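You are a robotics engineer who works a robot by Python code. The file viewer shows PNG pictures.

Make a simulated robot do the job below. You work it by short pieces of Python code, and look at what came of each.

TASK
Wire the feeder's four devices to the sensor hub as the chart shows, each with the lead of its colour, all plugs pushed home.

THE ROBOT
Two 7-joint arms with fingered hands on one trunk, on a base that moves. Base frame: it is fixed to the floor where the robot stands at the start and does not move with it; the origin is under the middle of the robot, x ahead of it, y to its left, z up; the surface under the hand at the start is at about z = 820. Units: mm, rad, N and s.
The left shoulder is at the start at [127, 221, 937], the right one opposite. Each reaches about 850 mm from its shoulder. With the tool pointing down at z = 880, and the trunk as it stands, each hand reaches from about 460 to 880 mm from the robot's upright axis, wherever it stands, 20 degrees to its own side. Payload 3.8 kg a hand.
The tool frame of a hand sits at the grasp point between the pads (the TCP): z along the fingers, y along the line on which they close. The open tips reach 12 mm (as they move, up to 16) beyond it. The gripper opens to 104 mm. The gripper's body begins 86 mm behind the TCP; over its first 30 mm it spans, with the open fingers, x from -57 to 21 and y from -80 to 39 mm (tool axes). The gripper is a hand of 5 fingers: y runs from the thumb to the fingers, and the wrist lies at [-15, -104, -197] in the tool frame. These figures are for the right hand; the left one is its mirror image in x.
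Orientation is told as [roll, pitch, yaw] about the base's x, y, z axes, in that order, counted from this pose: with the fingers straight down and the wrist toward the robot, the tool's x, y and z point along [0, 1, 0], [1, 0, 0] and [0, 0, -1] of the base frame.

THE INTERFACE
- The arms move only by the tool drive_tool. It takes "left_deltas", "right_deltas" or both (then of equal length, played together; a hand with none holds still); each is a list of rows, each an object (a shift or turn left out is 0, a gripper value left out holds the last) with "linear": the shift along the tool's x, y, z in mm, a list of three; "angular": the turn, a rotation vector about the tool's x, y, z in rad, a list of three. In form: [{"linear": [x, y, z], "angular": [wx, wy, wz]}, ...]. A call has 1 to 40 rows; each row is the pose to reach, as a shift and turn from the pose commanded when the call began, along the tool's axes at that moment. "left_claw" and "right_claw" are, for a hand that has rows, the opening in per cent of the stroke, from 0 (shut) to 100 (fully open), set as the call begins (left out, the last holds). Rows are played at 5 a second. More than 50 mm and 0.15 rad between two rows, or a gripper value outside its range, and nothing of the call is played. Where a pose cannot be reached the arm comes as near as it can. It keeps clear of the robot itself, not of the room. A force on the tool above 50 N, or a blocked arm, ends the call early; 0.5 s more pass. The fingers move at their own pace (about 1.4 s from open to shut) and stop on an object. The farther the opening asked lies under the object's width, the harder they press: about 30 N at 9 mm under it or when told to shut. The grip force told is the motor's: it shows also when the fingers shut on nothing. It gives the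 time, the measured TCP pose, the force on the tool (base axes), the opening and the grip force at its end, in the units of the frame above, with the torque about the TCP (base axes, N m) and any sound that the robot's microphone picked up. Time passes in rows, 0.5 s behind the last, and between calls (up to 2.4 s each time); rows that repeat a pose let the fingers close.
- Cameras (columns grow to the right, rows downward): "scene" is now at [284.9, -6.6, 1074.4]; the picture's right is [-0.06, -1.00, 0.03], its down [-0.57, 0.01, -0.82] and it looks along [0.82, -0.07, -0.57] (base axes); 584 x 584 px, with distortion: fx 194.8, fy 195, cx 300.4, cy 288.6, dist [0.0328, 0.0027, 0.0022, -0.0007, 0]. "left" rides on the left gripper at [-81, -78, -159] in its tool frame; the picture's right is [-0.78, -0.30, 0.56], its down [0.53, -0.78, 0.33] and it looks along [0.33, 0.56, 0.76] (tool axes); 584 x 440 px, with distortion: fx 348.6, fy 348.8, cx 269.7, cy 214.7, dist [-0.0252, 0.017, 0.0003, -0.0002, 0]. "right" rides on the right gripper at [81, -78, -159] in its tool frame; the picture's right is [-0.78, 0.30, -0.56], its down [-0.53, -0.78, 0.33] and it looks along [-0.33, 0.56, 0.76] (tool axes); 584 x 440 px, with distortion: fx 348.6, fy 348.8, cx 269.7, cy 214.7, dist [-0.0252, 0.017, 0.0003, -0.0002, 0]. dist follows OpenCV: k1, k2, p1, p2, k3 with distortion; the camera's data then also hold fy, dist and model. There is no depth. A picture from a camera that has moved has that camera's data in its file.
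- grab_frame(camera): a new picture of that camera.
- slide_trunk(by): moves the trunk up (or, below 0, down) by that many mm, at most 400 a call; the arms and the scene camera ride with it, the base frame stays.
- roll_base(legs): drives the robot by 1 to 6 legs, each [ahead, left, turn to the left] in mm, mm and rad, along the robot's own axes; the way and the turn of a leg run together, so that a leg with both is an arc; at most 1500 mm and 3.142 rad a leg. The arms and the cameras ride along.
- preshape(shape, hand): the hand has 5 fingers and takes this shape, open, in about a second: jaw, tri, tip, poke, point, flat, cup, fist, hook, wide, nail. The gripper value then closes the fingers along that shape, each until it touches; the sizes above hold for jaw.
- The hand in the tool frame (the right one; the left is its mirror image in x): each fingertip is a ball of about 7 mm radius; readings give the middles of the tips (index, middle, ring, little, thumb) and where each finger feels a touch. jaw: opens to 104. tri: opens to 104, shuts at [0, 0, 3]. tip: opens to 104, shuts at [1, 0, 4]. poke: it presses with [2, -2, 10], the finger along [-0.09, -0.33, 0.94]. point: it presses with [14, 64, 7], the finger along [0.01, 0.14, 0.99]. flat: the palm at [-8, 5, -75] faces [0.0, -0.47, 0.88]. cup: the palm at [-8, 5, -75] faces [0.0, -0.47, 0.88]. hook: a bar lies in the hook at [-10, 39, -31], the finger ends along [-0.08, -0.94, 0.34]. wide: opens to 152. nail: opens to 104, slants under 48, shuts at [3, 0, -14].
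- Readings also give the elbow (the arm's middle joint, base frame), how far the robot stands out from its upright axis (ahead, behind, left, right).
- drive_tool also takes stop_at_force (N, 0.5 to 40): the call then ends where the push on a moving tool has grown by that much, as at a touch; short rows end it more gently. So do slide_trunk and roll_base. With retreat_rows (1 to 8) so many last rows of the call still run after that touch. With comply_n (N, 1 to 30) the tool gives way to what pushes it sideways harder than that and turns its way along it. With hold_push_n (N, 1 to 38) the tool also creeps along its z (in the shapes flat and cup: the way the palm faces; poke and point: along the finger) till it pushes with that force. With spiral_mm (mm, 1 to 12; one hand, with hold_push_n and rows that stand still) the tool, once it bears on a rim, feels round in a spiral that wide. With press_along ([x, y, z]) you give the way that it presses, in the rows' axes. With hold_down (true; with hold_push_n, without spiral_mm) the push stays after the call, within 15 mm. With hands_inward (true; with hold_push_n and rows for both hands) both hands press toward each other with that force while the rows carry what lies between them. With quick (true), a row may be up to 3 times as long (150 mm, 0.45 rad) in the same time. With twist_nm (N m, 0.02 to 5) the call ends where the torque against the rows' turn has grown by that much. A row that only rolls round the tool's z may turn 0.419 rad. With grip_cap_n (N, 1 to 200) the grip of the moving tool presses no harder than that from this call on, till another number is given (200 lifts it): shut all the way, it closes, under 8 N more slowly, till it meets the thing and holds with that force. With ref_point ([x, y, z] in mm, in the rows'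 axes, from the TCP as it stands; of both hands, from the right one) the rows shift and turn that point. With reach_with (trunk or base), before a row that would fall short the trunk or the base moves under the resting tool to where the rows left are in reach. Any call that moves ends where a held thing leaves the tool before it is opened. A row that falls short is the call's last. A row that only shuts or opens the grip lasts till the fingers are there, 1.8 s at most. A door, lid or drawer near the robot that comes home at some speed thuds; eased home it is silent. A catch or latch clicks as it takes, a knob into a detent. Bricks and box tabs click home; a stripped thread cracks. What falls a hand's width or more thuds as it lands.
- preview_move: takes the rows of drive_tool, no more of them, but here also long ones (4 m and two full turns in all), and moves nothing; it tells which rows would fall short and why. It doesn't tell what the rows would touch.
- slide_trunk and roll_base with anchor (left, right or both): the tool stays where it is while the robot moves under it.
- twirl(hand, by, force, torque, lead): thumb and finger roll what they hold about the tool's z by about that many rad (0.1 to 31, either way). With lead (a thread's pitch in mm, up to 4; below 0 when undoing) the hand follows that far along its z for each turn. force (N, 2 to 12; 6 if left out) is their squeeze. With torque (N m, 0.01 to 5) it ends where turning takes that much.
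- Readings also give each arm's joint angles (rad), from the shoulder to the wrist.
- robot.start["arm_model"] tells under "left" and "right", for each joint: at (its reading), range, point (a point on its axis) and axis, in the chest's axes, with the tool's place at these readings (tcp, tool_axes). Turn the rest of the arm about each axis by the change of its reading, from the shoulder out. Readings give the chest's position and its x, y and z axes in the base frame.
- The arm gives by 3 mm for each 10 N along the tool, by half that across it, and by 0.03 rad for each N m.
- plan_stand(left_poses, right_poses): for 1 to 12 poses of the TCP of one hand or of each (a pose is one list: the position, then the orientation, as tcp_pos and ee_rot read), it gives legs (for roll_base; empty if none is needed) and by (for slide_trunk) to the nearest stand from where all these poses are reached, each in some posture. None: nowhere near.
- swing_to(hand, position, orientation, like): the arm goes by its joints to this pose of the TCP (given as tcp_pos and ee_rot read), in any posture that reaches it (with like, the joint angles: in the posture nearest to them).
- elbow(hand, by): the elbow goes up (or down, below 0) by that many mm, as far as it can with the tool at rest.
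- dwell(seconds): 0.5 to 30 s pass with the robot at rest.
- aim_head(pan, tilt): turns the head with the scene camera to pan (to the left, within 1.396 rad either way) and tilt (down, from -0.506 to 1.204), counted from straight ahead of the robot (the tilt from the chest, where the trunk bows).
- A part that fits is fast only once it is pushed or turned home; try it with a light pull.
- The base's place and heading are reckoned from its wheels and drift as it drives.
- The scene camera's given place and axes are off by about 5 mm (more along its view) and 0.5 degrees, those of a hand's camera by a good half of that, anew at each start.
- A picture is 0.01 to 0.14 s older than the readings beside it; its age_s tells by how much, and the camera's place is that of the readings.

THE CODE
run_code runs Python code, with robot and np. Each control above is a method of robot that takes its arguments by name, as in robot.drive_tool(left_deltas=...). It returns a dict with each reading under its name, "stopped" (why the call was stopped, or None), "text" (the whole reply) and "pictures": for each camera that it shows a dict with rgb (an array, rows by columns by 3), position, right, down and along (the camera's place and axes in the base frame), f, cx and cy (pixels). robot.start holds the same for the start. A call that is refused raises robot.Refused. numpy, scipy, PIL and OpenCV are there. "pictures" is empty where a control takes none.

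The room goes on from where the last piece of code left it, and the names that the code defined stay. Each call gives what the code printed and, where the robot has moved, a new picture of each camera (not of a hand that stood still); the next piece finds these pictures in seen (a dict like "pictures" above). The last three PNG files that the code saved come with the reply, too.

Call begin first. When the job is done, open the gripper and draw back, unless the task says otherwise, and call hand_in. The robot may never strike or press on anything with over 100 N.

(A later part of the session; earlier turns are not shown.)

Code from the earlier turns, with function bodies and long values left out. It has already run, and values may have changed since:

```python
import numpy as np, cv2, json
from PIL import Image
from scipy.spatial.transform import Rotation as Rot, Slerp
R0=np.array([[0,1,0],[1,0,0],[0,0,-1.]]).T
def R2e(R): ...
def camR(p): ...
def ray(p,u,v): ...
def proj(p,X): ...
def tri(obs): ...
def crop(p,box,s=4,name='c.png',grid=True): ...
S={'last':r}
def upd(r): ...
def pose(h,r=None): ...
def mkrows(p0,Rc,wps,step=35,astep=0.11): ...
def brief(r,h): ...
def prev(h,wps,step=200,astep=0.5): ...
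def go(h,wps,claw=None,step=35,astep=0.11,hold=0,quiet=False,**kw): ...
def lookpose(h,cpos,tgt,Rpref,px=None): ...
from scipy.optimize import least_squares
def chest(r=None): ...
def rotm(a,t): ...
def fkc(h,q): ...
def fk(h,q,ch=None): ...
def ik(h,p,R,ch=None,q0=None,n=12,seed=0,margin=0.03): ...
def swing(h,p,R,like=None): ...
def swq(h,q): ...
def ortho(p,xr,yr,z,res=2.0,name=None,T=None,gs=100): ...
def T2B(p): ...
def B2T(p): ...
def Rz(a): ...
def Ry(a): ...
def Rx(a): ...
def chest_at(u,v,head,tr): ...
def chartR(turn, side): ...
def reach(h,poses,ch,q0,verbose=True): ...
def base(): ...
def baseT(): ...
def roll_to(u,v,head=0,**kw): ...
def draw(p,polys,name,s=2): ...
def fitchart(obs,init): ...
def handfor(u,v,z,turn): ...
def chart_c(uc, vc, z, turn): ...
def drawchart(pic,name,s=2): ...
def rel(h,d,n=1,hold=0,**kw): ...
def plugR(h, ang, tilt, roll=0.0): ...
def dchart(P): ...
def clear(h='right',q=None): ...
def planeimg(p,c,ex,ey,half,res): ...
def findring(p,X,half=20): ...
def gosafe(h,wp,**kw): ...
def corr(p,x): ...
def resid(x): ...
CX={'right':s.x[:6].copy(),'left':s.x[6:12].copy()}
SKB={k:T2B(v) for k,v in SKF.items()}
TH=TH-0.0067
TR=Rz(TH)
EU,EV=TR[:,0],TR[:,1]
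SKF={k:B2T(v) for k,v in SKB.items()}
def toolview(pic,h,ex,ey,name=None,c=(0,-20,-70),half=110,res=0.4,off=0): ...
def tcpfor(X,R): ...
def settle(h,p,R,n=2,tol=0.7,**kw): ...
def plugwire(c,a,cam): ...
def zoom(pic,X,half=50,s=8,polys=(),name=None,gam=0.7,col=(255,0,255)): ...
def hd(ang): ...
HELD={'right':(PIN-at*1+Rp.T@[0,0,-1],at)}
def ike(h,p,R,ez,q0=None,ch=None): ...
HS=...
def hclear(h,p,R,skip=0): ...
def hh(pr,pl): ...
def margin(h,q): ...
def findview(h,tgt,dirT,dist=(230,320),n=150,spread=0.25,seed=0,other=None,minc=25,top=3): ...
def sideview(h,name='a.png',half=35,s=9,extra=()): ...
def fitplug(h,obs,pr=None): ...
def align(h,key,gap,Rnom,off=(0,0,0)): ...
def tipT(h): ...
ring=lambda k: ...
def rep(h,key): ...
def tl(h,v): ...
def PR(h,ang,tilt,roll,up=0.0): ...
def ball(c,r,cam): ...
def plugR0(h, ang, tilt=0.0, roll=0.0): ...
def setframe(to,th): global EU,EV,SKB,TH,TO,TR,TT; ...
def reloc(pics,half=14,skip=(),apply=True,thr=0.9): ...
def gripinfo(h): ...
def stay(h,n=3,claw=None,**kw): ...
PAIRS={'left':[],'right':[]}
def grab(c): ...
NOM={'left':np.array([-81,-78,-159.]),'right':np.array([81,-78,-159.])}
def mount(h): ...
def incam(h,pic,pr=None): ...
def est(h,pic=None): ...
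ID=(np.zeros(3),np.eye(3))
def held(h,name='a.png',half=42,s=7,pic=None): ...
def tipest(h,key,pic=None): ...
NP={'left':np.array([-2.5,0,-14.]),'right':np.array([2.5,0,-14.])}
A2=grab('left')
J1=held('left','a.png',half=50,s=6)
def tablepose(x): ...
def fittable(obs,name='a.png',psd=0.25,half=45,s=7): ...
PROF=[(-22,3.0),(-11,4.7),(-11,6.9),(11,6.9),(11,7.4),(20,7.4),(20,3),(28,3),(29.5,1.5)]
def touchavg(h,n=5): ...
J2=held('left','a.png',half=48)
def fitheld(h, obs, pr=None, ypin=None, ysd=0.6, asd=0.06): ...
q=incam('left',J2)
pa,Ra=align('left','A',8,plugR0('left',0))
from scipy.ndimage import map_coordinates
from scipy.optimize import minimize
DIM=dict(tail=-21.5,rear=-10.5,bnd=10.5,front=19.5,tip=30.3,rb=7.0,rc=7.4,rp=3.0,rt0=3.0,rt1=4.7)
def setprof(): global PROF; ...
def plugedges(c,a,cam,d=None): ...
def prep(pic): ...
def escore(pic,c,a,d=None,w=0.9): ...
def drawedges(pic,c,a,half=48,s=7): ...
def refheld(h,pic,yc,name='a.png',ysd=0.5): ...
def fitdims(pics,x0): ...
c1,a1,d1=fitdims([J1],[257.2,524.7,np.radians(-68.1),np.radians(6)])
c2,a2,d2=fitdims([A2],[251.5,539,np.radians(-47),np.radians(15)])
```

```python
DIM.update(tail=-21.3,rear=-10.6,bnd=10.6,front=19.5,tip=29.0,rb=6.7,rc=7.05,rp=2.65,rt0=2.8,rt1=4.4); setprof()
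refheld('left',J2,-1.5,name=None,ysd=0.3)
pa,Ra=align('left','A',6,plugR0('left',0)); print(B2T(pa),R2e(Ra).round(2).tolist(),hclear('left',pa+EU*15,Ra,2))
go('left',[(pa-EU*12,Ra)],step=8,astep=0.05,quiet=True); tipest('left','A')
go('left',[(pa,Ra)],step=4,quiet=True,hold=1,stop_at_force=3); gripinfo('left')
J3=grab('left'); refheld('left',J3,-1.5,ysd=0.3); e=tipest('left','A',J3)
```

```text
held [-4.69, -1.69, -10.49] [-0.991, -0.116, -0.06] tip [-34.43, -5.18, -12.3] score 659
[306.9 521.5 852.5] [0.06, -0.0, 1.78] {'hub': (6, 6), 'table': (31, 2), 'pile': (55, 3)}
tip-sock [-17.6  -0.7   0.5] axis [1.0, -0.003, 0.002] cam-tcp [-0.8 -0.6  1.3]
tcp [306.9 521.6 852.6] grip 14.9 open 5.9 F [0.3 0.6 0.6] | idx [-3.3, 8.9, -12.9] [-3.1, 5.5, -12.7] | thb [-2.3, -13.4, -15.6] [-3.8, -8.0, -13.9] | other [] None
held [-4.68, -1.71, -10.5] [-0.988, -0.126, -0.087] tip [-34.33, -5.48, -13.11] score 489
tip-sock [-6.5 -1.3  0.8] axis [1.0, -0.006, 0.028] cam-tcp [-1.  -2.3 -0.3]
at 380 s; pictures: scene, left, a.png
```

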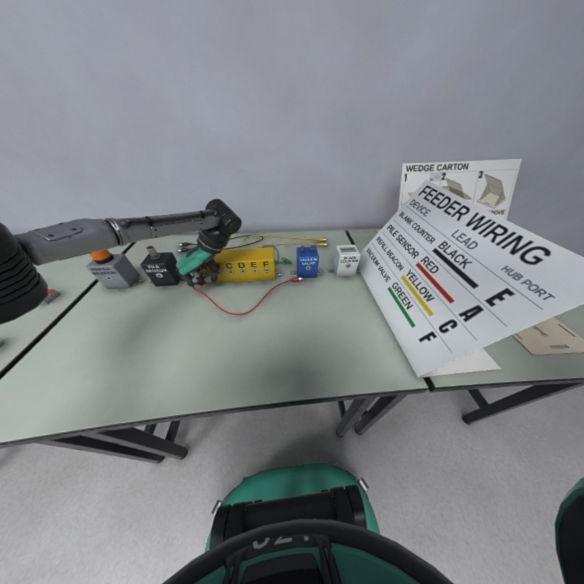

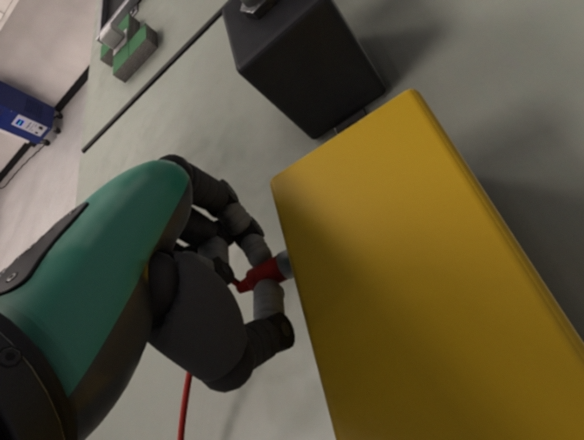

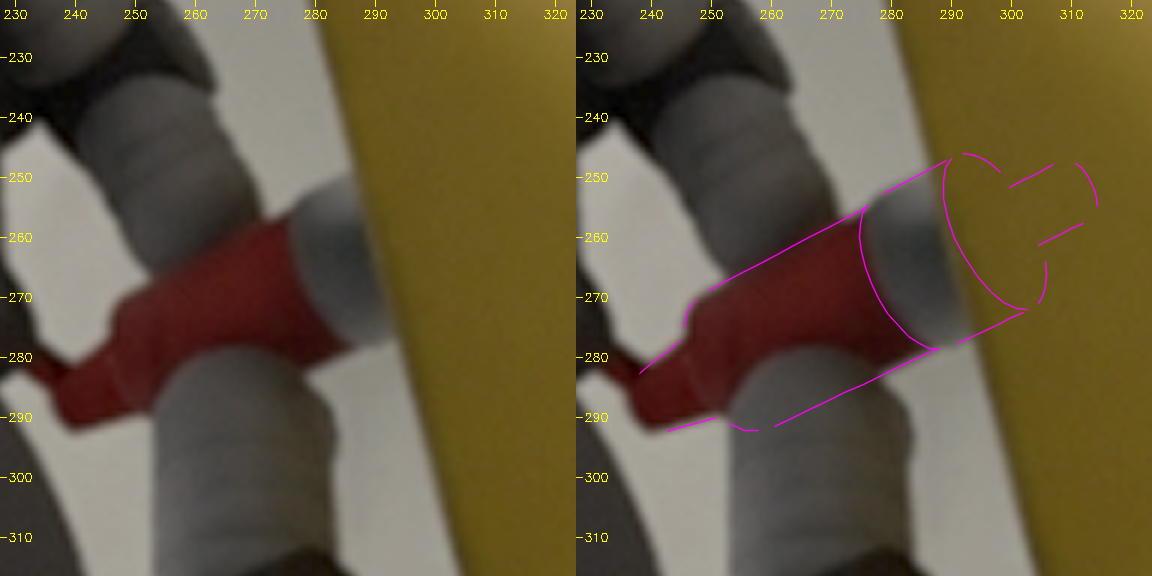

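```python
HELD['left']=(np.array([-4.69,-1.69,-10.49]),np.array([-0.991,-0.116,-0.06])/np.linalg.norm([-0.991,-0.116,-0.06]))
HSN=np.vstack([[[3,13,-14,7.5],[3,-13,-15,7.5],[3,30,-15,7.5],[4,46,-36,8.5],[6,30,-75,14],[2,-25,-17,8],[1,-37,-19,8],[0,-41,-36,9],[0,-42,-55,12],[5,-28,-80,17]],HS[8:]])
def los(cam,X,h,pr):
    hs=HSN.copy()
    if h=='left': hs[:,0]*=-1
    P=hs[:,:3]@pr[1].T+pr[0]; d=cam-X; L=np.linalg.norm(d); d/=L; t=np.clip((P-X)@d,0,L)
    return (np.linalg.norm(P-X-np.outer(t,d),axis=1)-hs[:,3]).min()
def findview(h,tgt,dirT,dist=(230,320),n=150,spread=0.25,seed=0,other=None,minc=25,top=4,ezs=(1100,1200),wd=400):
    rs=np.random.RandomState(seed); out=[]; dirT=np.array(dirT,float); dirT/=np.linalg.norm(dirT)
    o='left' if h=='right' else 'right'; other=other or pose(o); cnt=[0,0,0,0]
    for i in range(n):
        d=dirT+rs.randn(3)*spread; d/=np.linalg.norm(d); D=rs.uniform(*dist); cam=tgt+TR@d*D
        if d[0]>-0.12 or d[2]<0 or los(cam,tgt,o,other)<5: cnt[0]+=1; continue
        px=(rs.uniform(330,530),rs.uniform(50,390)) if h=='left' else (rs.uniform(40,210),rs.uniform(50,390))
        sg=1 if h=='left' else -1
        p,R=lookpose(h,cam,tgt,plugR(h,sg*rs.uniform(-0.8,2.2),rs.uniform(-0.2,0.8),rs.uniform(-.6,.6)),px=px)
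        c=min(v[0] for v in hclear(h,p,R).values()); c2=hh(other,(p,R)) if h=='left' else hh((p,R),other)
        if c<minc or c2<minc+10: cnt[1]+=1; continue
        q,e=ike(h,p,R,rs.uniform(*ezs))
        if e>0.003 or margin(h,q)<0.15 or q[5]>-0.25: cnt[2]+=1; continue
        if h=='right' and min(list(clear(h,q).values())[1:])<35: cnt[3]+=1; continue
        out.append((np.arccos(d@dirT)+D/wd,p,R,q,d,D,c,c2,px))
    out.sort(key=lambda a:a[0]); print(cnt,len(out))
    for o_ in out[:top]: print(B2T(o_[1]),R2e(o_[2]).round(2).tolist(),o_[3].round(2).tolist(),'dir',o_[4].round(2).tolist(),round(o_[5]),o_[6:8],np.round(o_[8]),clear(h,o_[3]))
    return [(o_[1],o_[2]) for o_ in out[:top]]
vv=findview('right',SKB['A']-EU*4,[-0.4,-1,0.15],dist=(280,480),n=1500,ezs=(1150,1280))
```

```text
[1073, 352, 71, 1] 3
[245.7 237.3 937.9] [0.76, 0.53, 0.13] [2.15, 0.8, -2.13, 1.7, 2.2, -0.72, 0.98] dir [-0.18, -0.77, 0.61] 432 (60, 162) [ 44. 115.] {'elbow': [-18.0, -115.0, 1190.0], 'ce': 38, 'cf': 66, 'cw': 160}
[131.7 344.5 933.7] [0.27, -0.04, 0.3] [2.39, 0.47, -2.14, 2.26, 1.03, -0.82, 1.96] dir [-0.72, -0.38, 0.58] 419 (101, 114) [201.  59.] {'elbow': [-2.0, -33.0, 1269.0], 'ce': 139, 'cf': 172, 'cw': 310}
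[ 183.9  367.2 1073.5] [-0.53, -0.36, 1.02] [1.97, 0.49, -1.48, 2.19, 0.75, -1.31, 0.84] dir [-0.74, -0.32, 0.59] 463 (224, 69) [111. 182.] {'elbow': [36.0, -35.0, 1180.0], 'ce': 66, 'cf': 99, 'cw': 385}
at 380 s; pictures: none, as the robot has not moved
```

```python
def snd(r): return [l for l in r['text'].split('\n') if not l.startswith(('left','right','clock','trunk travel','robot x','stands out','chest','head pan'))]
r=rel('left',TR@[3,0.7,0],2,1,stop_at_force=2.5); tipest('left','A'); gripinfo('left')
r=rel('left',EU*14,14,0,stop_at_force=2.5); gripinfo('left'); print(snd(r))
J4=held('left',half=48); tipest('left','A',J4); r=upd(robot.dwell(seconds=1)); gripinfo('left')
```

```text
tip-sock [-3.5 -1.2 -0. ] axis [1.0, 0.003, 0.002] cam-tcp [-0.9  0.6 -1.1]
tcp [309.9 520.  852.9] grip 15.1 open 5.9 F [ 1.  -0.4 -0.6] | idx [-3.3, 8.9, -12.9] [-2.2, 4.5, -12.2] | thb [-2.3, -13.4, -15.6] [-3.6, -8.3, -14.2] | other [] None
tcp [315.3 519.8 853. ] grip 14.7 open 6.0 F [ 0.3  0.7 -0.1] | idx [-3.3, 8.9, -12.9] [-1.5, 5.5, -12.3] | thb [-2.3, -13.4, -15.6] [-3.5, -8.3, -14.4] | other [] stopped in row 7 (left hand): the force on the tool changed by as much
["stopped in row 7 (left hand): the force on the tool changed by as much as was asked; the commanded pose now lies on the row's line, as far along as the tool got"]
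tip-sock [ 0.8 -1.7 -0.3] axis [1.0, 0.003, 0.004] cam-tcp [-3.2 -0.1 -2. ]
tcp [315.3 519.7 852.9] grip 14.7 open 6.0 F [ 0.3 -0.2  0.6] | idx [-3.3, 8.9, -12.9] [-1.5, 4.8, -13.0] | thb [-2.3, -13.4, -15.6] [-3.1, -8.0, -14.1] | other [] None
at 384 s; pictures: scene, left, a.png
```

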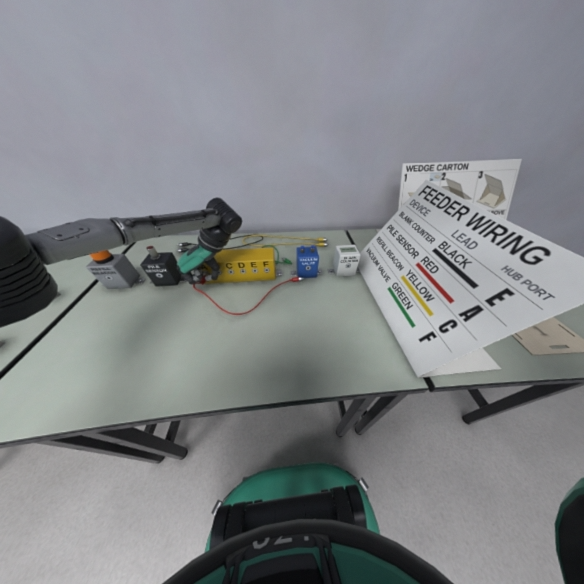

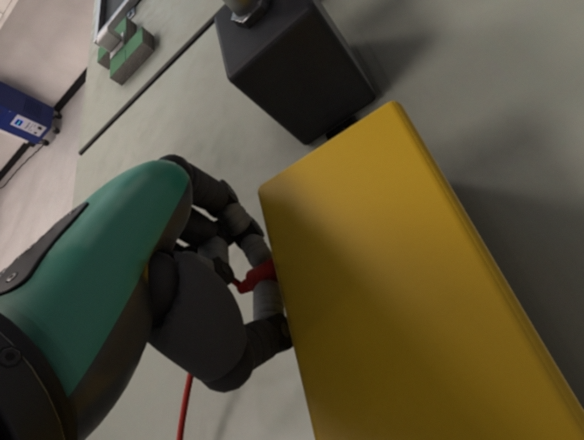

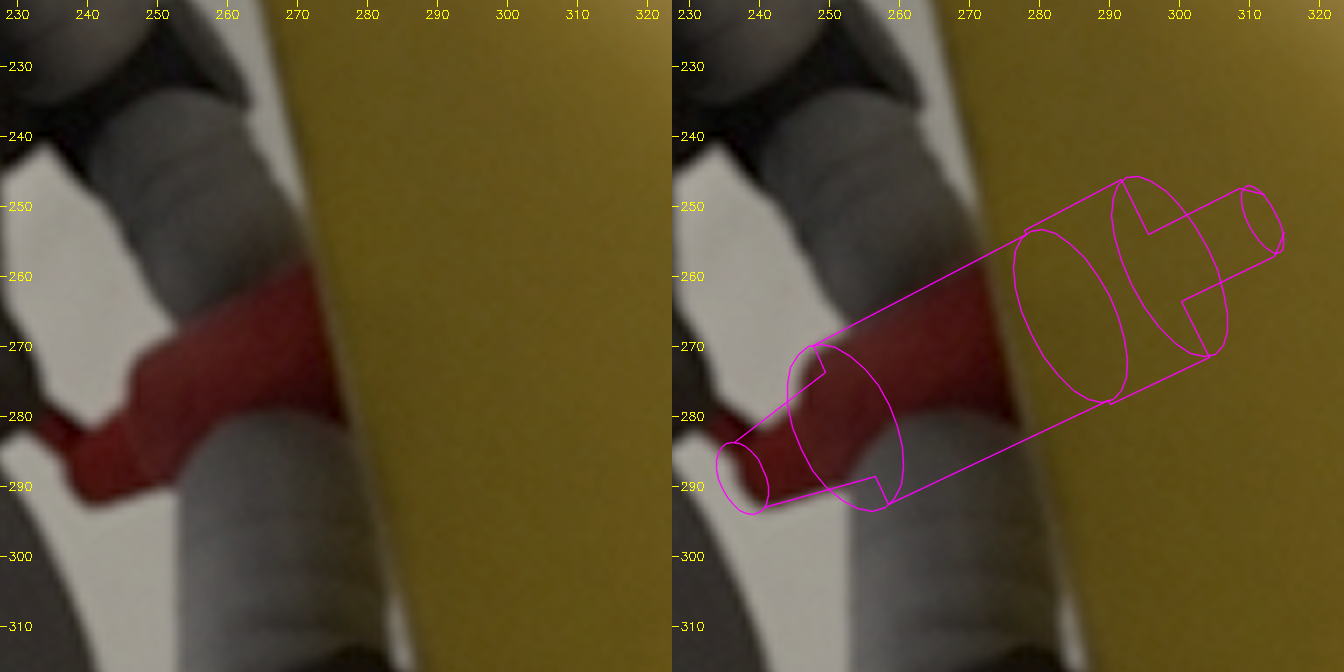

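```python
r=robot.grab_frame(camera='left'); print([k for k in r.keys()])
def grab(c):
    r=robot.grab_frame(camera=c); p=r['pictures'][c]
    if c in CX:
        tp,tR=pose(c,r) if c+'_tcp_pos' in r else pose(c); PAIRS[c].append((tR.T@(p['position']-tp),tR.T@camR(p)))
        q=corr(p,CX[c]); q['raw']=p; q['tool']=(tp,tR); return q
    return p
tipest('left','A')
r=stay('left',10,hold_push_n=4,press_along=tl('left',EU)); gripinfo('left'); print(snd(r),r['left_moment'])
J4=held('left',half=48); tipest('left','A',J4)
```

```text
['stopped', 'text', 'taken', 'pictures']
tip-sock [ 0.7 -1.7 -0.5] axis [1.0, 0.003, 0.004] cam-tcp [-3.2 -0.  -2. ]
tcp [314.6 519.9 851.5] grip 14.9 open 6.2 F [-3.2  0.2  0.6] | idx [-3.3, 8.9, -12.9] [-2.1, 5.4, -11.9] | thb [-2.3, -13.4, -15.6] [-3.2, -7.4, -13.6] | other [] None
[] [0.0, -0.08, 0.0]
tip-sock [ 1.3 -1.7 -1.4] axis [1.0, 0.003, 0.004] cam-tcp [-0.7 -0.3 -1.1]
at 386 s; pictures: scene, a.png
```

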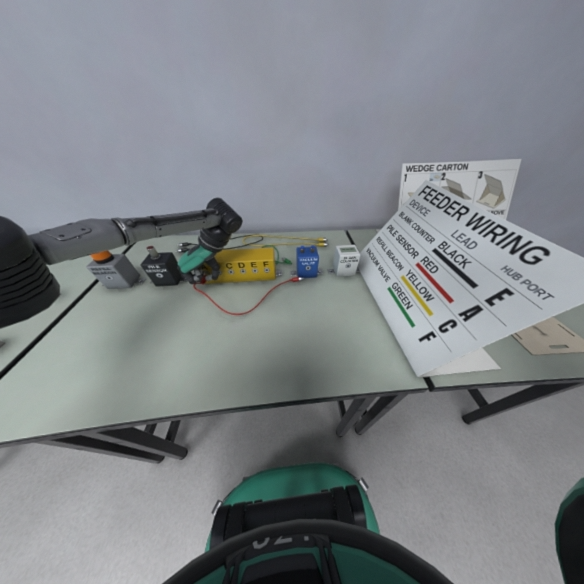

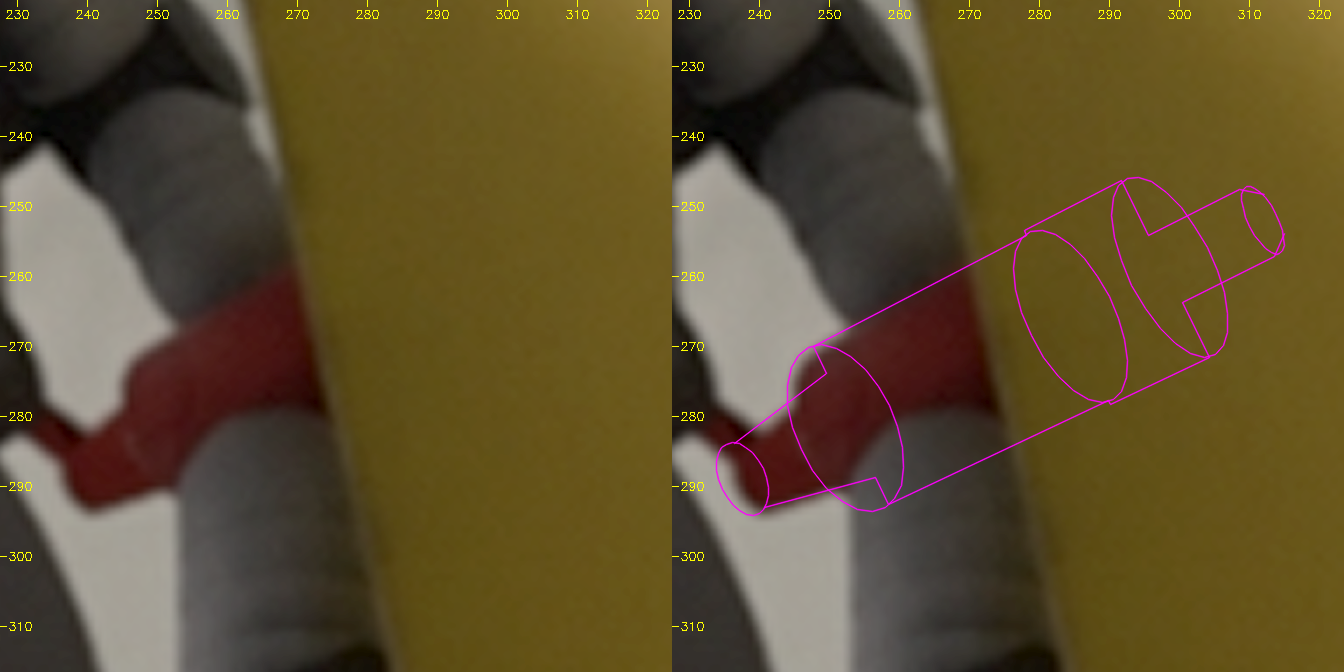

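```python
r=stay('left',5,hold_push_n=6,press_along=tl('left',EU),spiral_mm=4); gripinfo('left'); print(snd(r),r['left_moment'],r['clock'])
J5=held('left',half=48); tipest('left','A',J5)
```

```text
tcp [317.3 522.1 855.1] grip 15.1 open 6.2 F [-3.  -0.9  0.5] | idx [-3.1, 8.8, -13.0] [-1.3, 5.4, -12.3] | thb [-2.3, -13.4, -15.6] [-1.9, -9.5, -14.0] | other [] None
['the left tool went since the first touch: [2.5, 2.6, 3.0]'] [0.01, -0.06, -0.07] 402.6
tip-sock [4.1 0.4 1.4] axis [1.0, -0.009, -0.007] cam-tcp [-0.8  0.2 -2. ]
at 403 s; pictures: scene, left, a.png
```

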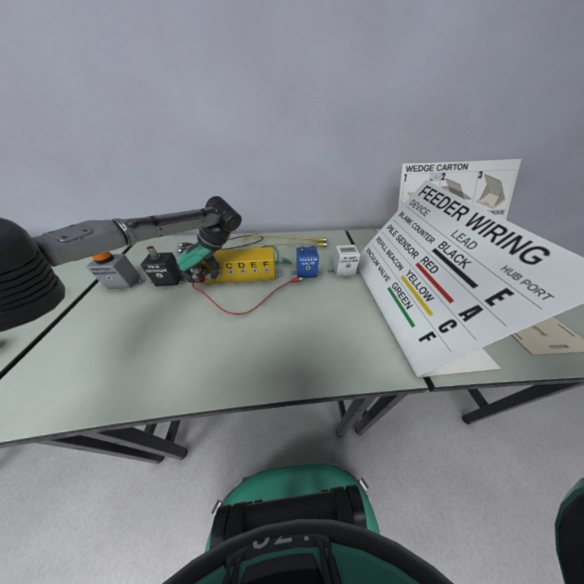

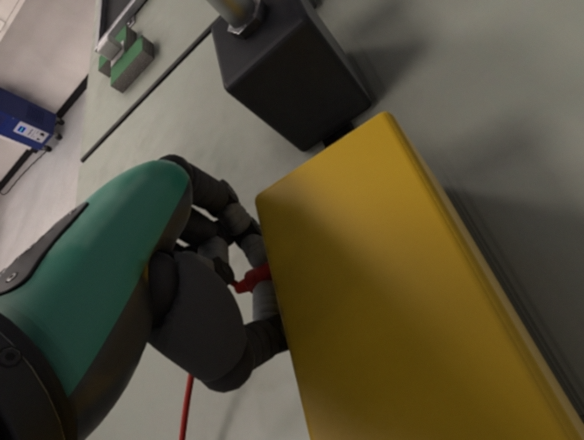

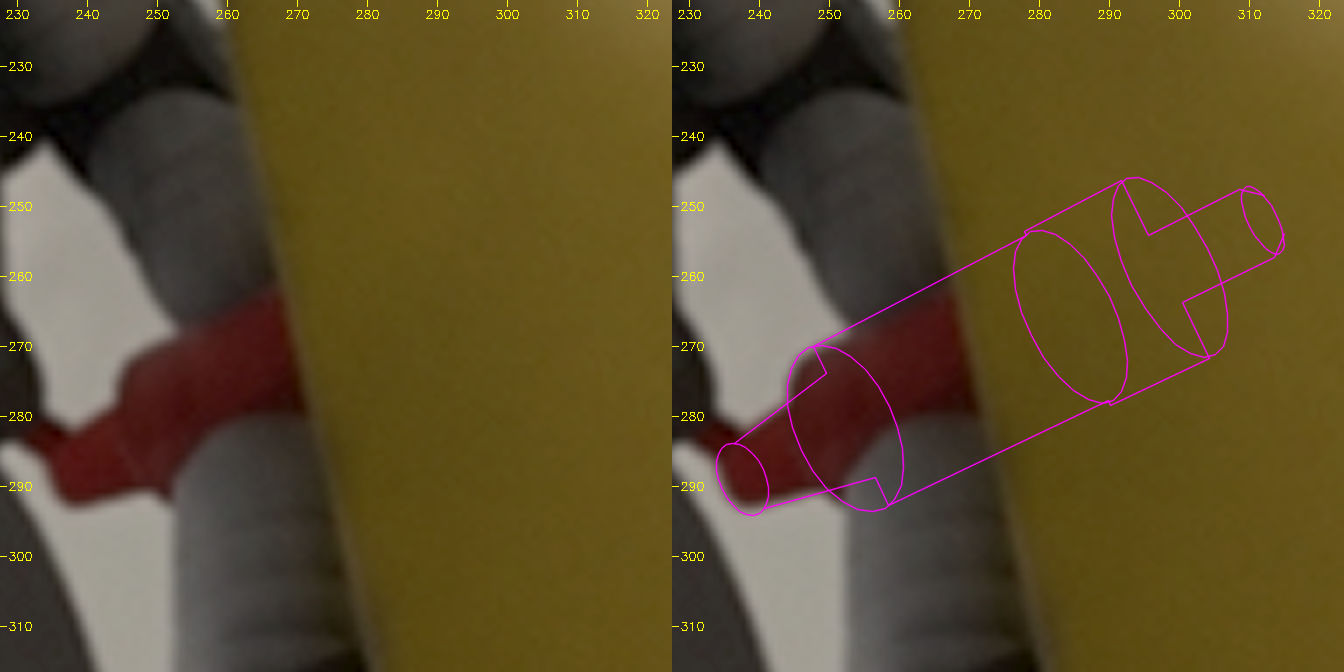

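```python
def pathcheck(h,wps,ez=None):
    p0,Rc=pose(h); o='left' if h=='right' else 'right'; q=np.array(S['last'][h+'_joint angles']); ez=ez or S['last'][h+'_elbow'][2]; worst={}
    for row in mkrows(p0,Rc,wps,40,0.15):
        p=p0+Rc@row['linear']; R=Rc@Rot.from_rotvec(row['angular']).as_matrix()
        q,e=ike(h,p,R,ez,q0=q); d={k:v[0] for k,v in hclear(h,p,R).items()}; d['hands']=hh((p,R),pose(o)) if h=='right' else hh(pose(o),(p,R)); d['ik']=-round(e,3)
        if h=='right': cc=clear(h,q); d['elbow']=min(cc['ce'],cc['cf'])
        for k,v in d.items(): worst[k]=min(worst.get(k,999),v)
    print({k:v for k,v in worst.items() if v<80},q.round(2).tolist())
vv2=findview('right',SKB['A']-EU*4,[-0.2,-1,0.35],dist=(300,480),n=2500,ezs=(1200,1300),seed=3,spread=0.15,wd=600)
for v in vv2[:2]: pathcheck('right',[(T2B([250,200,1200]),pose('right')[1]),(v[0]+[0,0,100],v[1]),v])
```

```text
[2159, 290, 51, 0] 0
at 403 s; pictures: none, as the robot has not moved
```

```python
v=vv[0]; cam=v[0]+v[1]@NOM['right']; print(B2T(cam),los(cam,SKB['A']-EU*3,'left',pose('left')))
for cp,px,Rpref in [([270,230,1090],(80,110),v[1]),([280,220,1040],(100,90),v[1]),([290,200,1000],(120,70),v[1]),([280,180,1050],(150,60),Rz(TH+0.2)@Rx(0.6)@R0)]:
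    p,R=lookpose('right',T2B(cp),SKB['A'],Rpref,px=px); q,e=ike('right',p,R,1230)
    print(B2T(p),R2e(R).round(2).tolist(),hclear('right',p,R),hh((p,R),pose('left')),q.round(2).tolist(),round(e,3),clear('right',q),round(los(T2B(cp),SKB['A']-EU*3,'left',pose('left'))))
```

```text
[ 265.4  186.5 1124.9] 2.2527864913873987
[249.3 292.9 906.4] [0.84, 0.52, 0.18] {'vac': (41, 4), 'vacf': (50, 4), 'hub': (57, 3)} 123 [2.26, 0.5, -2.45, 1.63, 2.81, -0.45, 0.59] 0.0 {'elbow': [13.0, -47.0, 1230.0], 'ce': 97, 'cf': 128, 'cw': 178} 1
[250.3 307.8 868.2] [1.01, 0.51, 0.35] {'table': (19, 11), 'vac': (25, 4), 'hub': (46, 3)} 126 [1.97, 0.56, -2.25, 1.49, 2.85, -0.51, 0.35] 0.003 {'elbow': [28.0, -59.0, 1158.0], 'ce': 34, 'cf': 67, 'cw': 140} 3
[249.3 308.5 842.9] [1.17, 0.46, 0.53] {'table': (-14, 12), 'vac': (24, 4), 'cnt': (38, 19)} 149 [1.69, 0.58, -2.01, 1.31, 2.85, -0.68, 0.14] 0.005 {'elbow': [28.0, -62.0, 1091.0], 'ce': -5, 'cf': 28, 'cw': 101} 7
[291.7 258.  871.5] [0.79, 0.13, 0.72] {'vac': (-14, 12), 'vacf': (-3, 14), 'cnt': (37, 17)} 154 [1.86, 0.54, -2.11, 1.18, 2.85, -0.8, -0.33] 0.003 {'elbow': [34.0, -53.0, 1133.0], 'ce': 25, 'cf': 58, 'cw': 110} 4
at 403 s; pictures: none, as the robot has not moved
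```

```python
wp=[(T2B([230,170,1230]),Rz(TH+0.1)@Rx(0.2)@R0),(v[0]+[0,0,120],v[1]),v]
pathcheck('right',wp,ez=1230)
gosafe('right',wp[:2])
```

```text
{'cnt': 74, 'ik': np.float64(-0.0), 'vacf': 68, 'vac': 60} [2.32, 0.69, -2.38, 1.69, 2.48, -0.61, 0.81]
right [ 247.1  238.4 1055.2] F [-0.6, 0.0, -0.2] open 24.9 None [2.15, 0.834, -1.794, 1.635, 2.128, -1.056, 1.126] {'elbow': [-26.0, -121.0, 1195.0], 'ce': 44, 'cf': 77, 'cw': 218}
at 407 s; pictures: scene, right
```

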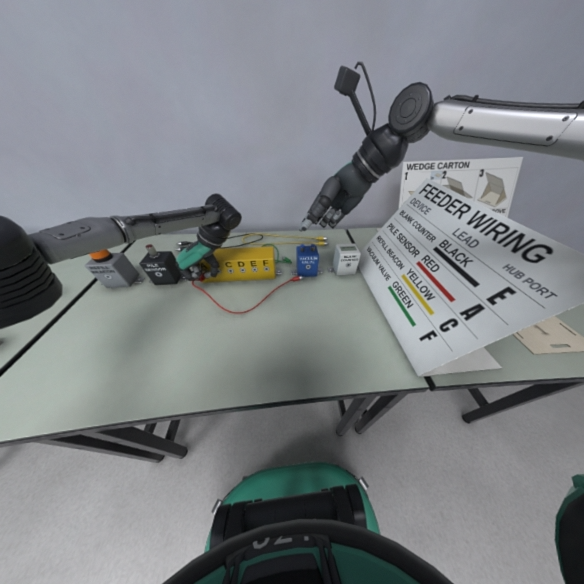

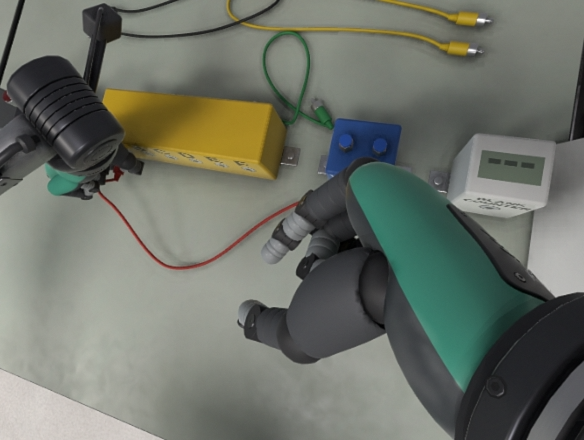

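```python
upd(robot.elbow(hand='right',by=60)); print(clear())
p,R=lookpose('right',T2B([262,240,1070]),SKB['A'],v[1],px=(85,90)); print(B2T(p),hclear('right',p,R)); pathcheck('right',[(p,R)],ez=1240)
gosafe('right',[(p+[0,0,60],R)])
if clear()['ce']>45: gosafe('right',[(p,R)])
K1=grab('right'); pl,Rl=pose('left'); c=pl+Rl@HELD['left'][0]; a=Rl@HELD['left'][1]
Image.fromarray(np.hstack([zoom(K1,SKB['A']-EU*10,30,10),zoom(K1,SKB['A']-EU*10,30,10,ring('A')+ring('B')+plugwire(c,a,K1['position']))])).save('a.png')
```

```text
{'elbow': [-38.0, -104.0, 1250.0], 'ce': 102, 'cf': 132, 'cw': 220}
[239.6 306.8 888. ] {'vac': (40, 4), 'table': (47, 11), 'hub': (58, 3)}
{'vacf': 62, 'vac': 40, 'ik': np.float64(-0.001), 'hub': 58, 'table': 47} [2.21, 0.48, -2.44, 1.64, 2.85, -0.4, 0.53]
right [241.2 308.8 948.1] F [0.5, 0.5, -0.8] open 24.9 None [2.107, 0.66, -2.086, 1.662, 2.271, -0.627, 1.004] {'elbow': [7.0, -83.0, 1191.0], 'ce': 46, 'cf': 79, 'cw': 206}
right [240.4 306.7 889.2] F [0.8, -0.4, -0.3] open 24.9 None [1.967, 0.656, -2.082, 1.634, 2.227, -0.548, 0.948] {'elbow': [15.0, -82.0, 1158.0], 'ce': 18, 'cf': 51, 'cw': 174}
at 410 s; pictures: scene, right, a.png
```

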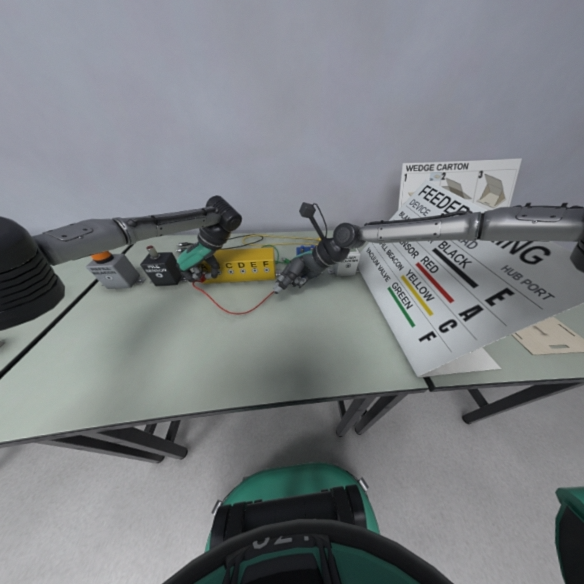

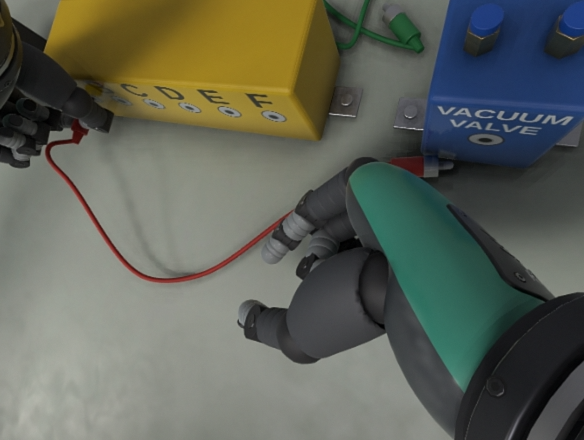

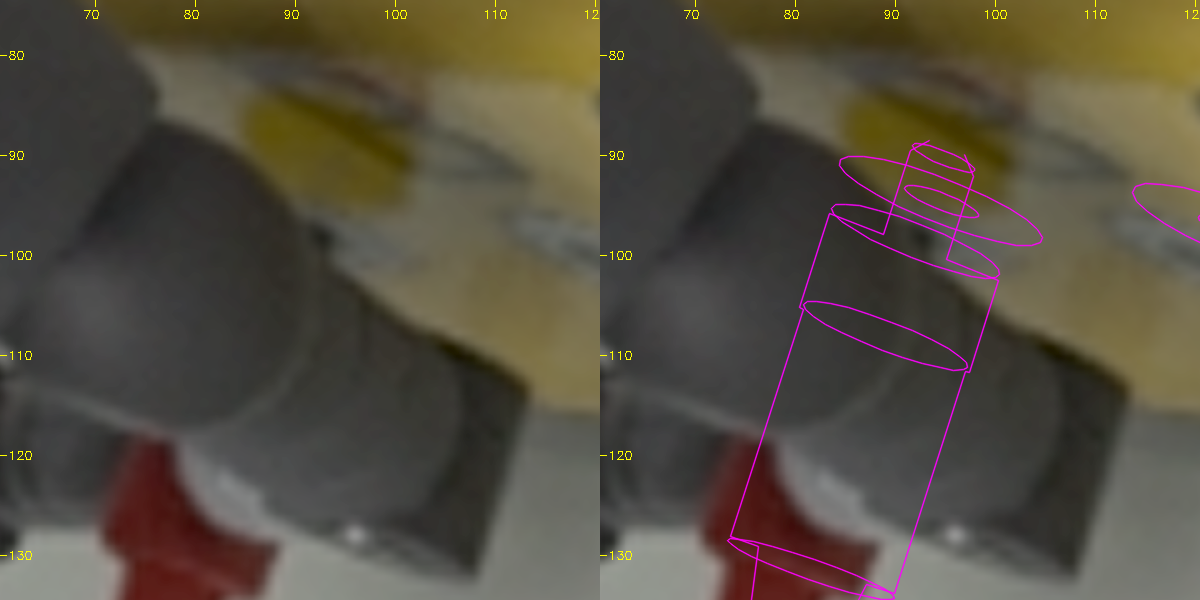

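```python
upd(robot.elbow(hand='right',by=60)); print(clear())
P_press=est('left')
r=rel('left',-EU*8,4,1); gripinfo('left')
r=rel('left',-EU*55,6,2); gripinfo('left')
J6=grab('left'); K2=grab('right'); pl,Rl,_=est('left',J6); c=pl+Rl@HELD['left'][0]; a=Rl@HELD['left'][1]
zoom(K2,c+a*10,35,12,(),'b.png'); held('left',pic=J6,half=48)
for k in 'ABCDEF':
    f=findring(K2,SKB[k],20); print(k,f and (f[0],round(f[1],2),B2T(f[2])-SKF[k]))
```

```text
{'elbow': [19.0, -42.0, 1219.0], 'ce': 91, 'cf': 123, 'cw': 175}
tcp [312.2 521.7 856.5] grip 14.6 open 6.2 F [ 0.6 -2.3  0.4] | idx [-3.3, 9.4, -13.3] [-2.0, 4.6, -11.9] | thb [-4.8, -14.2, -14.7] [-4.9, -9.5, -14.5] | other [] None
tcp [256.8 523.6 856.5] grip 15.4 open 6.1 F [-0.1  0.2 -0.2] | idx [-4.7, 8.9, -12.8] [-3.1, 4.6, -11.9] | thb [-4.2, -13.8, -14.7] [-4.8, -8.9, -14.0] | other [] None
A (array([90.8, 97.6]), 0.74, array([-0. ,  9.2, -4.2]))
B (array([120.7, 100.6]), 0.84, array([ 0. ,  6.9, -3.5]))
C (array([152.9, 103.8]), 0.83, array([ 0. ,  5.6, -2.8]))
D (array([188.6, 107.4]), 0.89, array([ 0. ,  4.6, -2.3]))
E (array([228.7, 111.6]), 0.94, array([ 0. ,  3.3, -1.8]))
F (array([273. , 116.3]), 0.94, array([ 0. ,  2.6, -1.2]))
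at 415 s; pictures: scene, left, b.png, a.png
```

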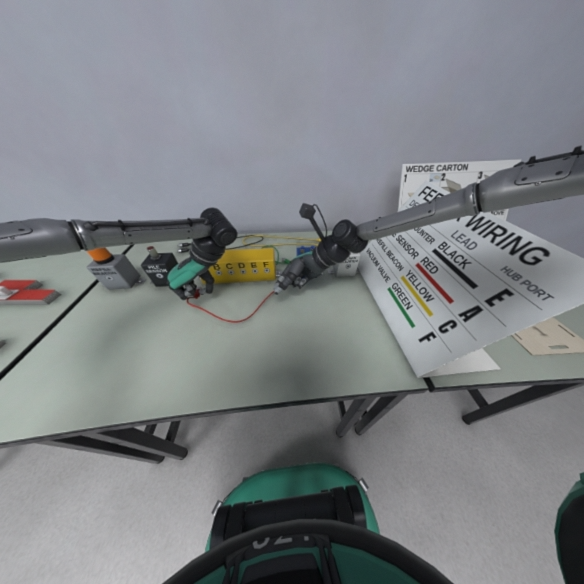

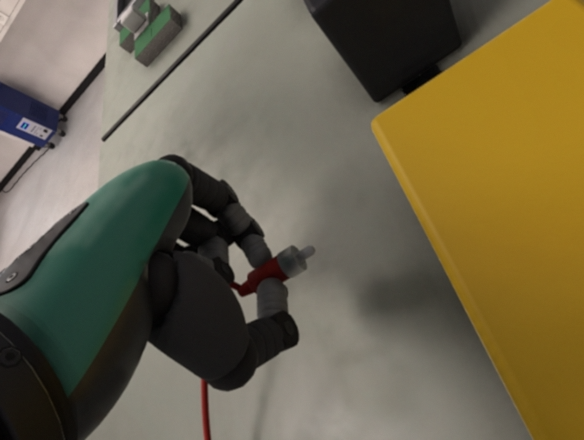

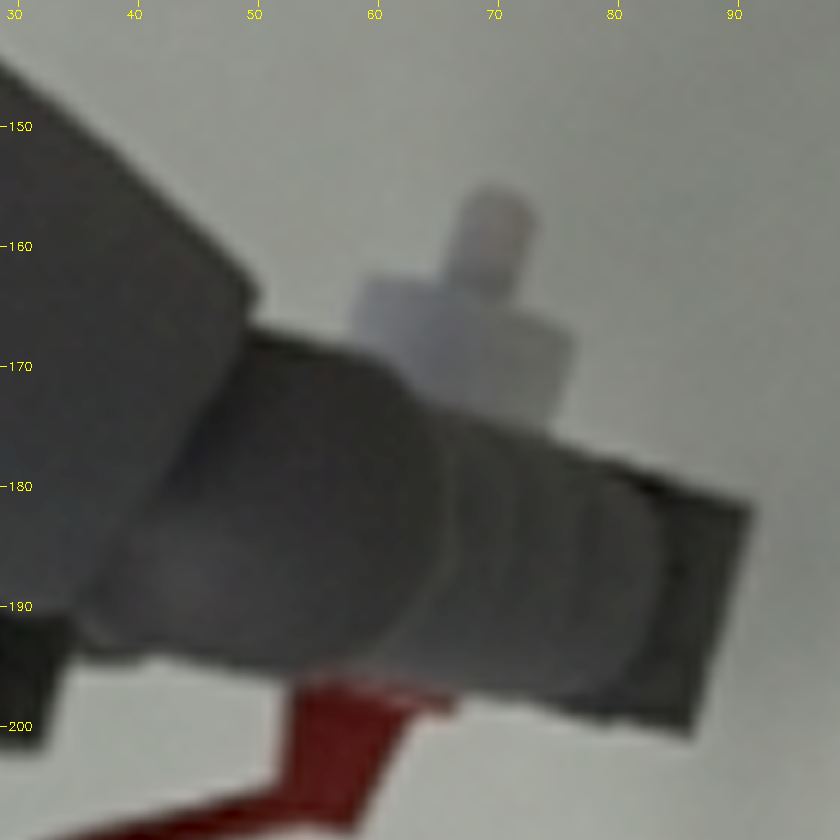

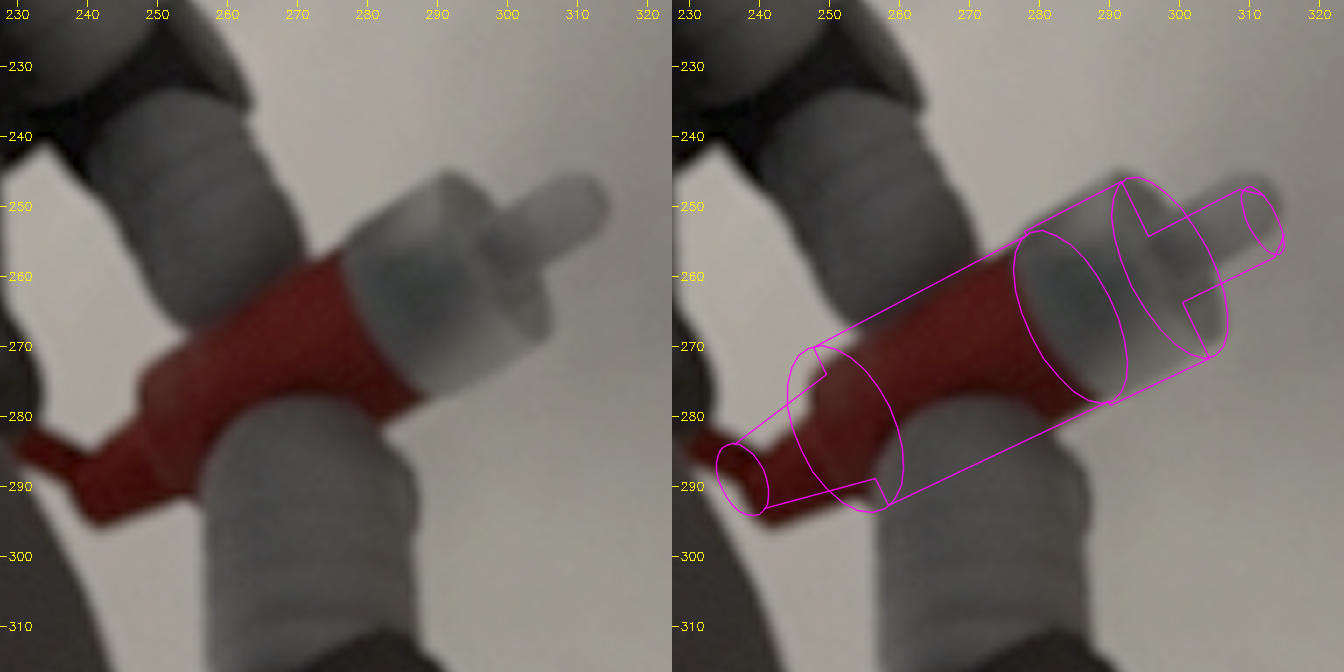

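```python
def pnpfix(pic,keys=None,thr=0.8,sp=0.8,sr=0.003):
    ob=[]
    for k in keys or SKF:
        d=SKB[k]-pic['position']
        if d@pic['along']<0.6*np.linalg.norm(d): continue
        f=findring(pic,SKB[k],20)
        if f and f[1]>thr: ob.append((k,f[0]))
    def f(x): q=corr(pic,x); return np.r_[np.concatenate([(proj(q,SKB[k])-uv)/0.25 for k,uv in ob]),x[:3]/sp,x[3:]/sr]
    s=least_squares(f,np.zeros(6),x_scale=[1,1,1,.003,.003,.003]); q=corr(pic,s.x)
    print('pnp',[o[0] for o in ob],'shift',B2T(q['position'])-B2T(pic['position']),'rot',(s.x[3:]*1000).round(1),'rms',np.sqrt(np.mean(s.fun[:-6]**2)).round(2)*.25); return q
K2f=pnpfix(K2,'BCDEF',sp=1.5,sr=0.004)
pr=est('left',J6)[:2]; q=incam('left',J6,pr)
for K in (K2,K2f):
    fitheld('left',[(q,29,313.5,248.3),(q,19.5,298,257.2),(q,10.6,282.7,266.7),(q,-10.6,254,283.5),(q,-21.3,239.5,291.5),(K,29,70.7,155),(K,19.5,67.8,165.4),(K,-21.3,55,206.5)],pr=pr,ysd=5,asd=0.3)
    c,a=HELD['left']; print('tip now',B2T(pr[0]+pr[1]@(c+29*a))-SKF['A'],'axis',(TR.T@pr[1]@a).round(3).tolist(),'tip at press',B2T(P_press[0]+P_press[1]@(c+29*a))-SKF['A'])
```

```text
pnp ['B', 'C', 'D', 'E', 'F'] shift [ 0.5 -0.8 -1.2] rot [1.7 1.5 4.9] rms 0.115
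held [-4.91, -2.37, -10.8] [-0.998, -0.05, -0.049] tip [-33.84, -3.81, -12.22] res [-0.1, 0.4, 0.0, 0.4, 1.5, -1.1, -0.5, -0.2, -0.5, 0.2, -0.0, -1.0, -0.0, -1.1, 0.1, 2.9]
tip now [-55.8   2.9   3.1] axis [0.998, 0.057, -0.019] tip at press [4.5 1.3 2.2]
held [-5.32, -2.73, -10.7] [-0.998, -0.05, -0.046] tip [-34.25, -4.18, -12.04] res [1.0, 0.7, 1.1, 0.7, 2.5, -0.9, 0.3, 0.1, 0.2, 0.5, -2.3, 0.1, -2.3, 0.0, -2.2, 4.2]
tip now [-55.4   2.6   2.8] axis [0.998, 0.057, -0.022] tip at press [4.9 1.  2. ]
at 415 s; pictures: none, as the robot has not moved
```

```python
HELD['left']=(np.array([-4.9,-2.2,-10.7]),np.array([-0.997,-0.06,-0.05])/np.linalg.norm([-0.997,-0.06,-0.05]))
pa,Ra=align('left','A',5,plugR0('left',0))
go('left',[(pa-EU*14,Ra)],step=10,astep=0.05,quiet=True); E=[tipest('left','A')]
e=E[0]; r=rel('left',TR@[6,-e[1],-e[2]],3,1); e=tipest('left','A')
r=rel('left',TR@[4,-e[1]*.6,-e[2]*.6],2,1); e=tipest('left','A')
r=rel('left',TR@[4,-e[1]*.5,-e[2]*.5],2,1,stop_at_force=2.5); e=tipest('left','A'); gripinfo('left')
```

```text
tip-sock [-19.7  -0.5  -1.2] axis [1.0, -0.005, -0.001] cam-tcp [-2.7 -0.6 -1.1]
tip-sock [-13.9  -0.6  -1.4] axis [1.0, -0.005, 0.002] cam-tcp [-1.4 -0.3 -0.2]
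tip-sock [-8.8  0.7 -0.1] axis [1.0, -0.003, 0.002] cam-tcp [-2.6 -0.6 -1.5]
tip-sock [-4.7 -0.3 -0.1] axis [1.0, -0.004, 0.002] cam-tcp [-1.   1.2 -1. ]
tcp [308.7 521.6 852.6] grip 15.0 open 6.0 F [-0.2  0.5 -0.5] | idx [-4.7, 8.9, -12.8] [-2.9, 5.6, -11.8] | thb [-1.5, -13.3, -15.3] [-2.7, -8.6, -14.2] | other [] None
at 419 s; pictures: scene, left
```

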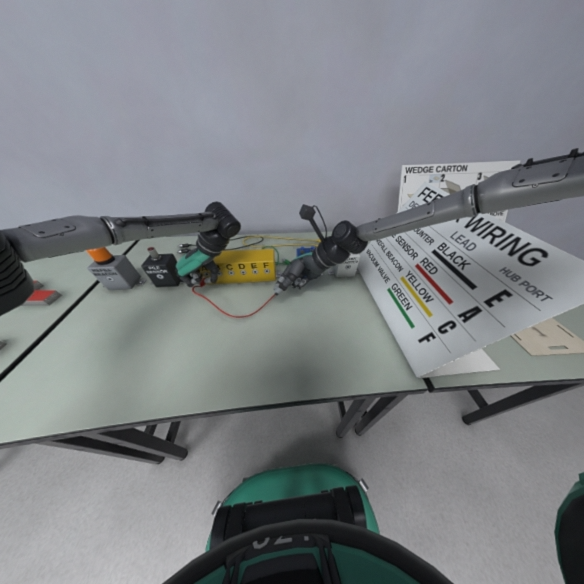

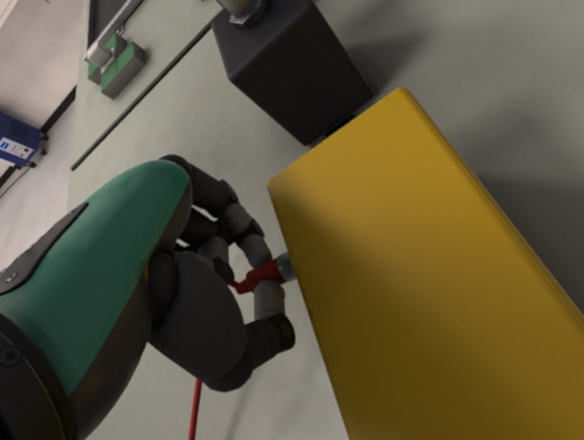

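```python
print(np.array([c for c,_ in PAIRS['left']]).mean(0),np.array([c for c,_ in PAIRS['left']]).std(0))
M=mount('left')[1]; rv=np.array([Rot.from_matrix(M.T@m).as_rotvec() for _,m in PAIRS['left']])*1000; print(rv.mean(0),rv.std(0))
J7=grab('left'); held('left','b.png',pic=J7,half=48); refheld('left',J7,-2.0,ysd=0.3); e=tipest('left','A',J7)
```

```text
[ -80.1  -78.7 -158.7] [1.  0.9 1.1]
[ 0.   0.1 -0. ] [1.5 0.6 1.3]
held [-4.23, -2.16, -10.03] [-0.986, -0.147, -0.072] tip [-33.82, -6.58, -12.2] score 516
tip-sock [-5.5 -2.8 -0. ] axis [0.996, -0.091, 0.024] cam-tcp [-1.1  1.1 -1. ]
at 419 s; pictures: b.png, a.png
```

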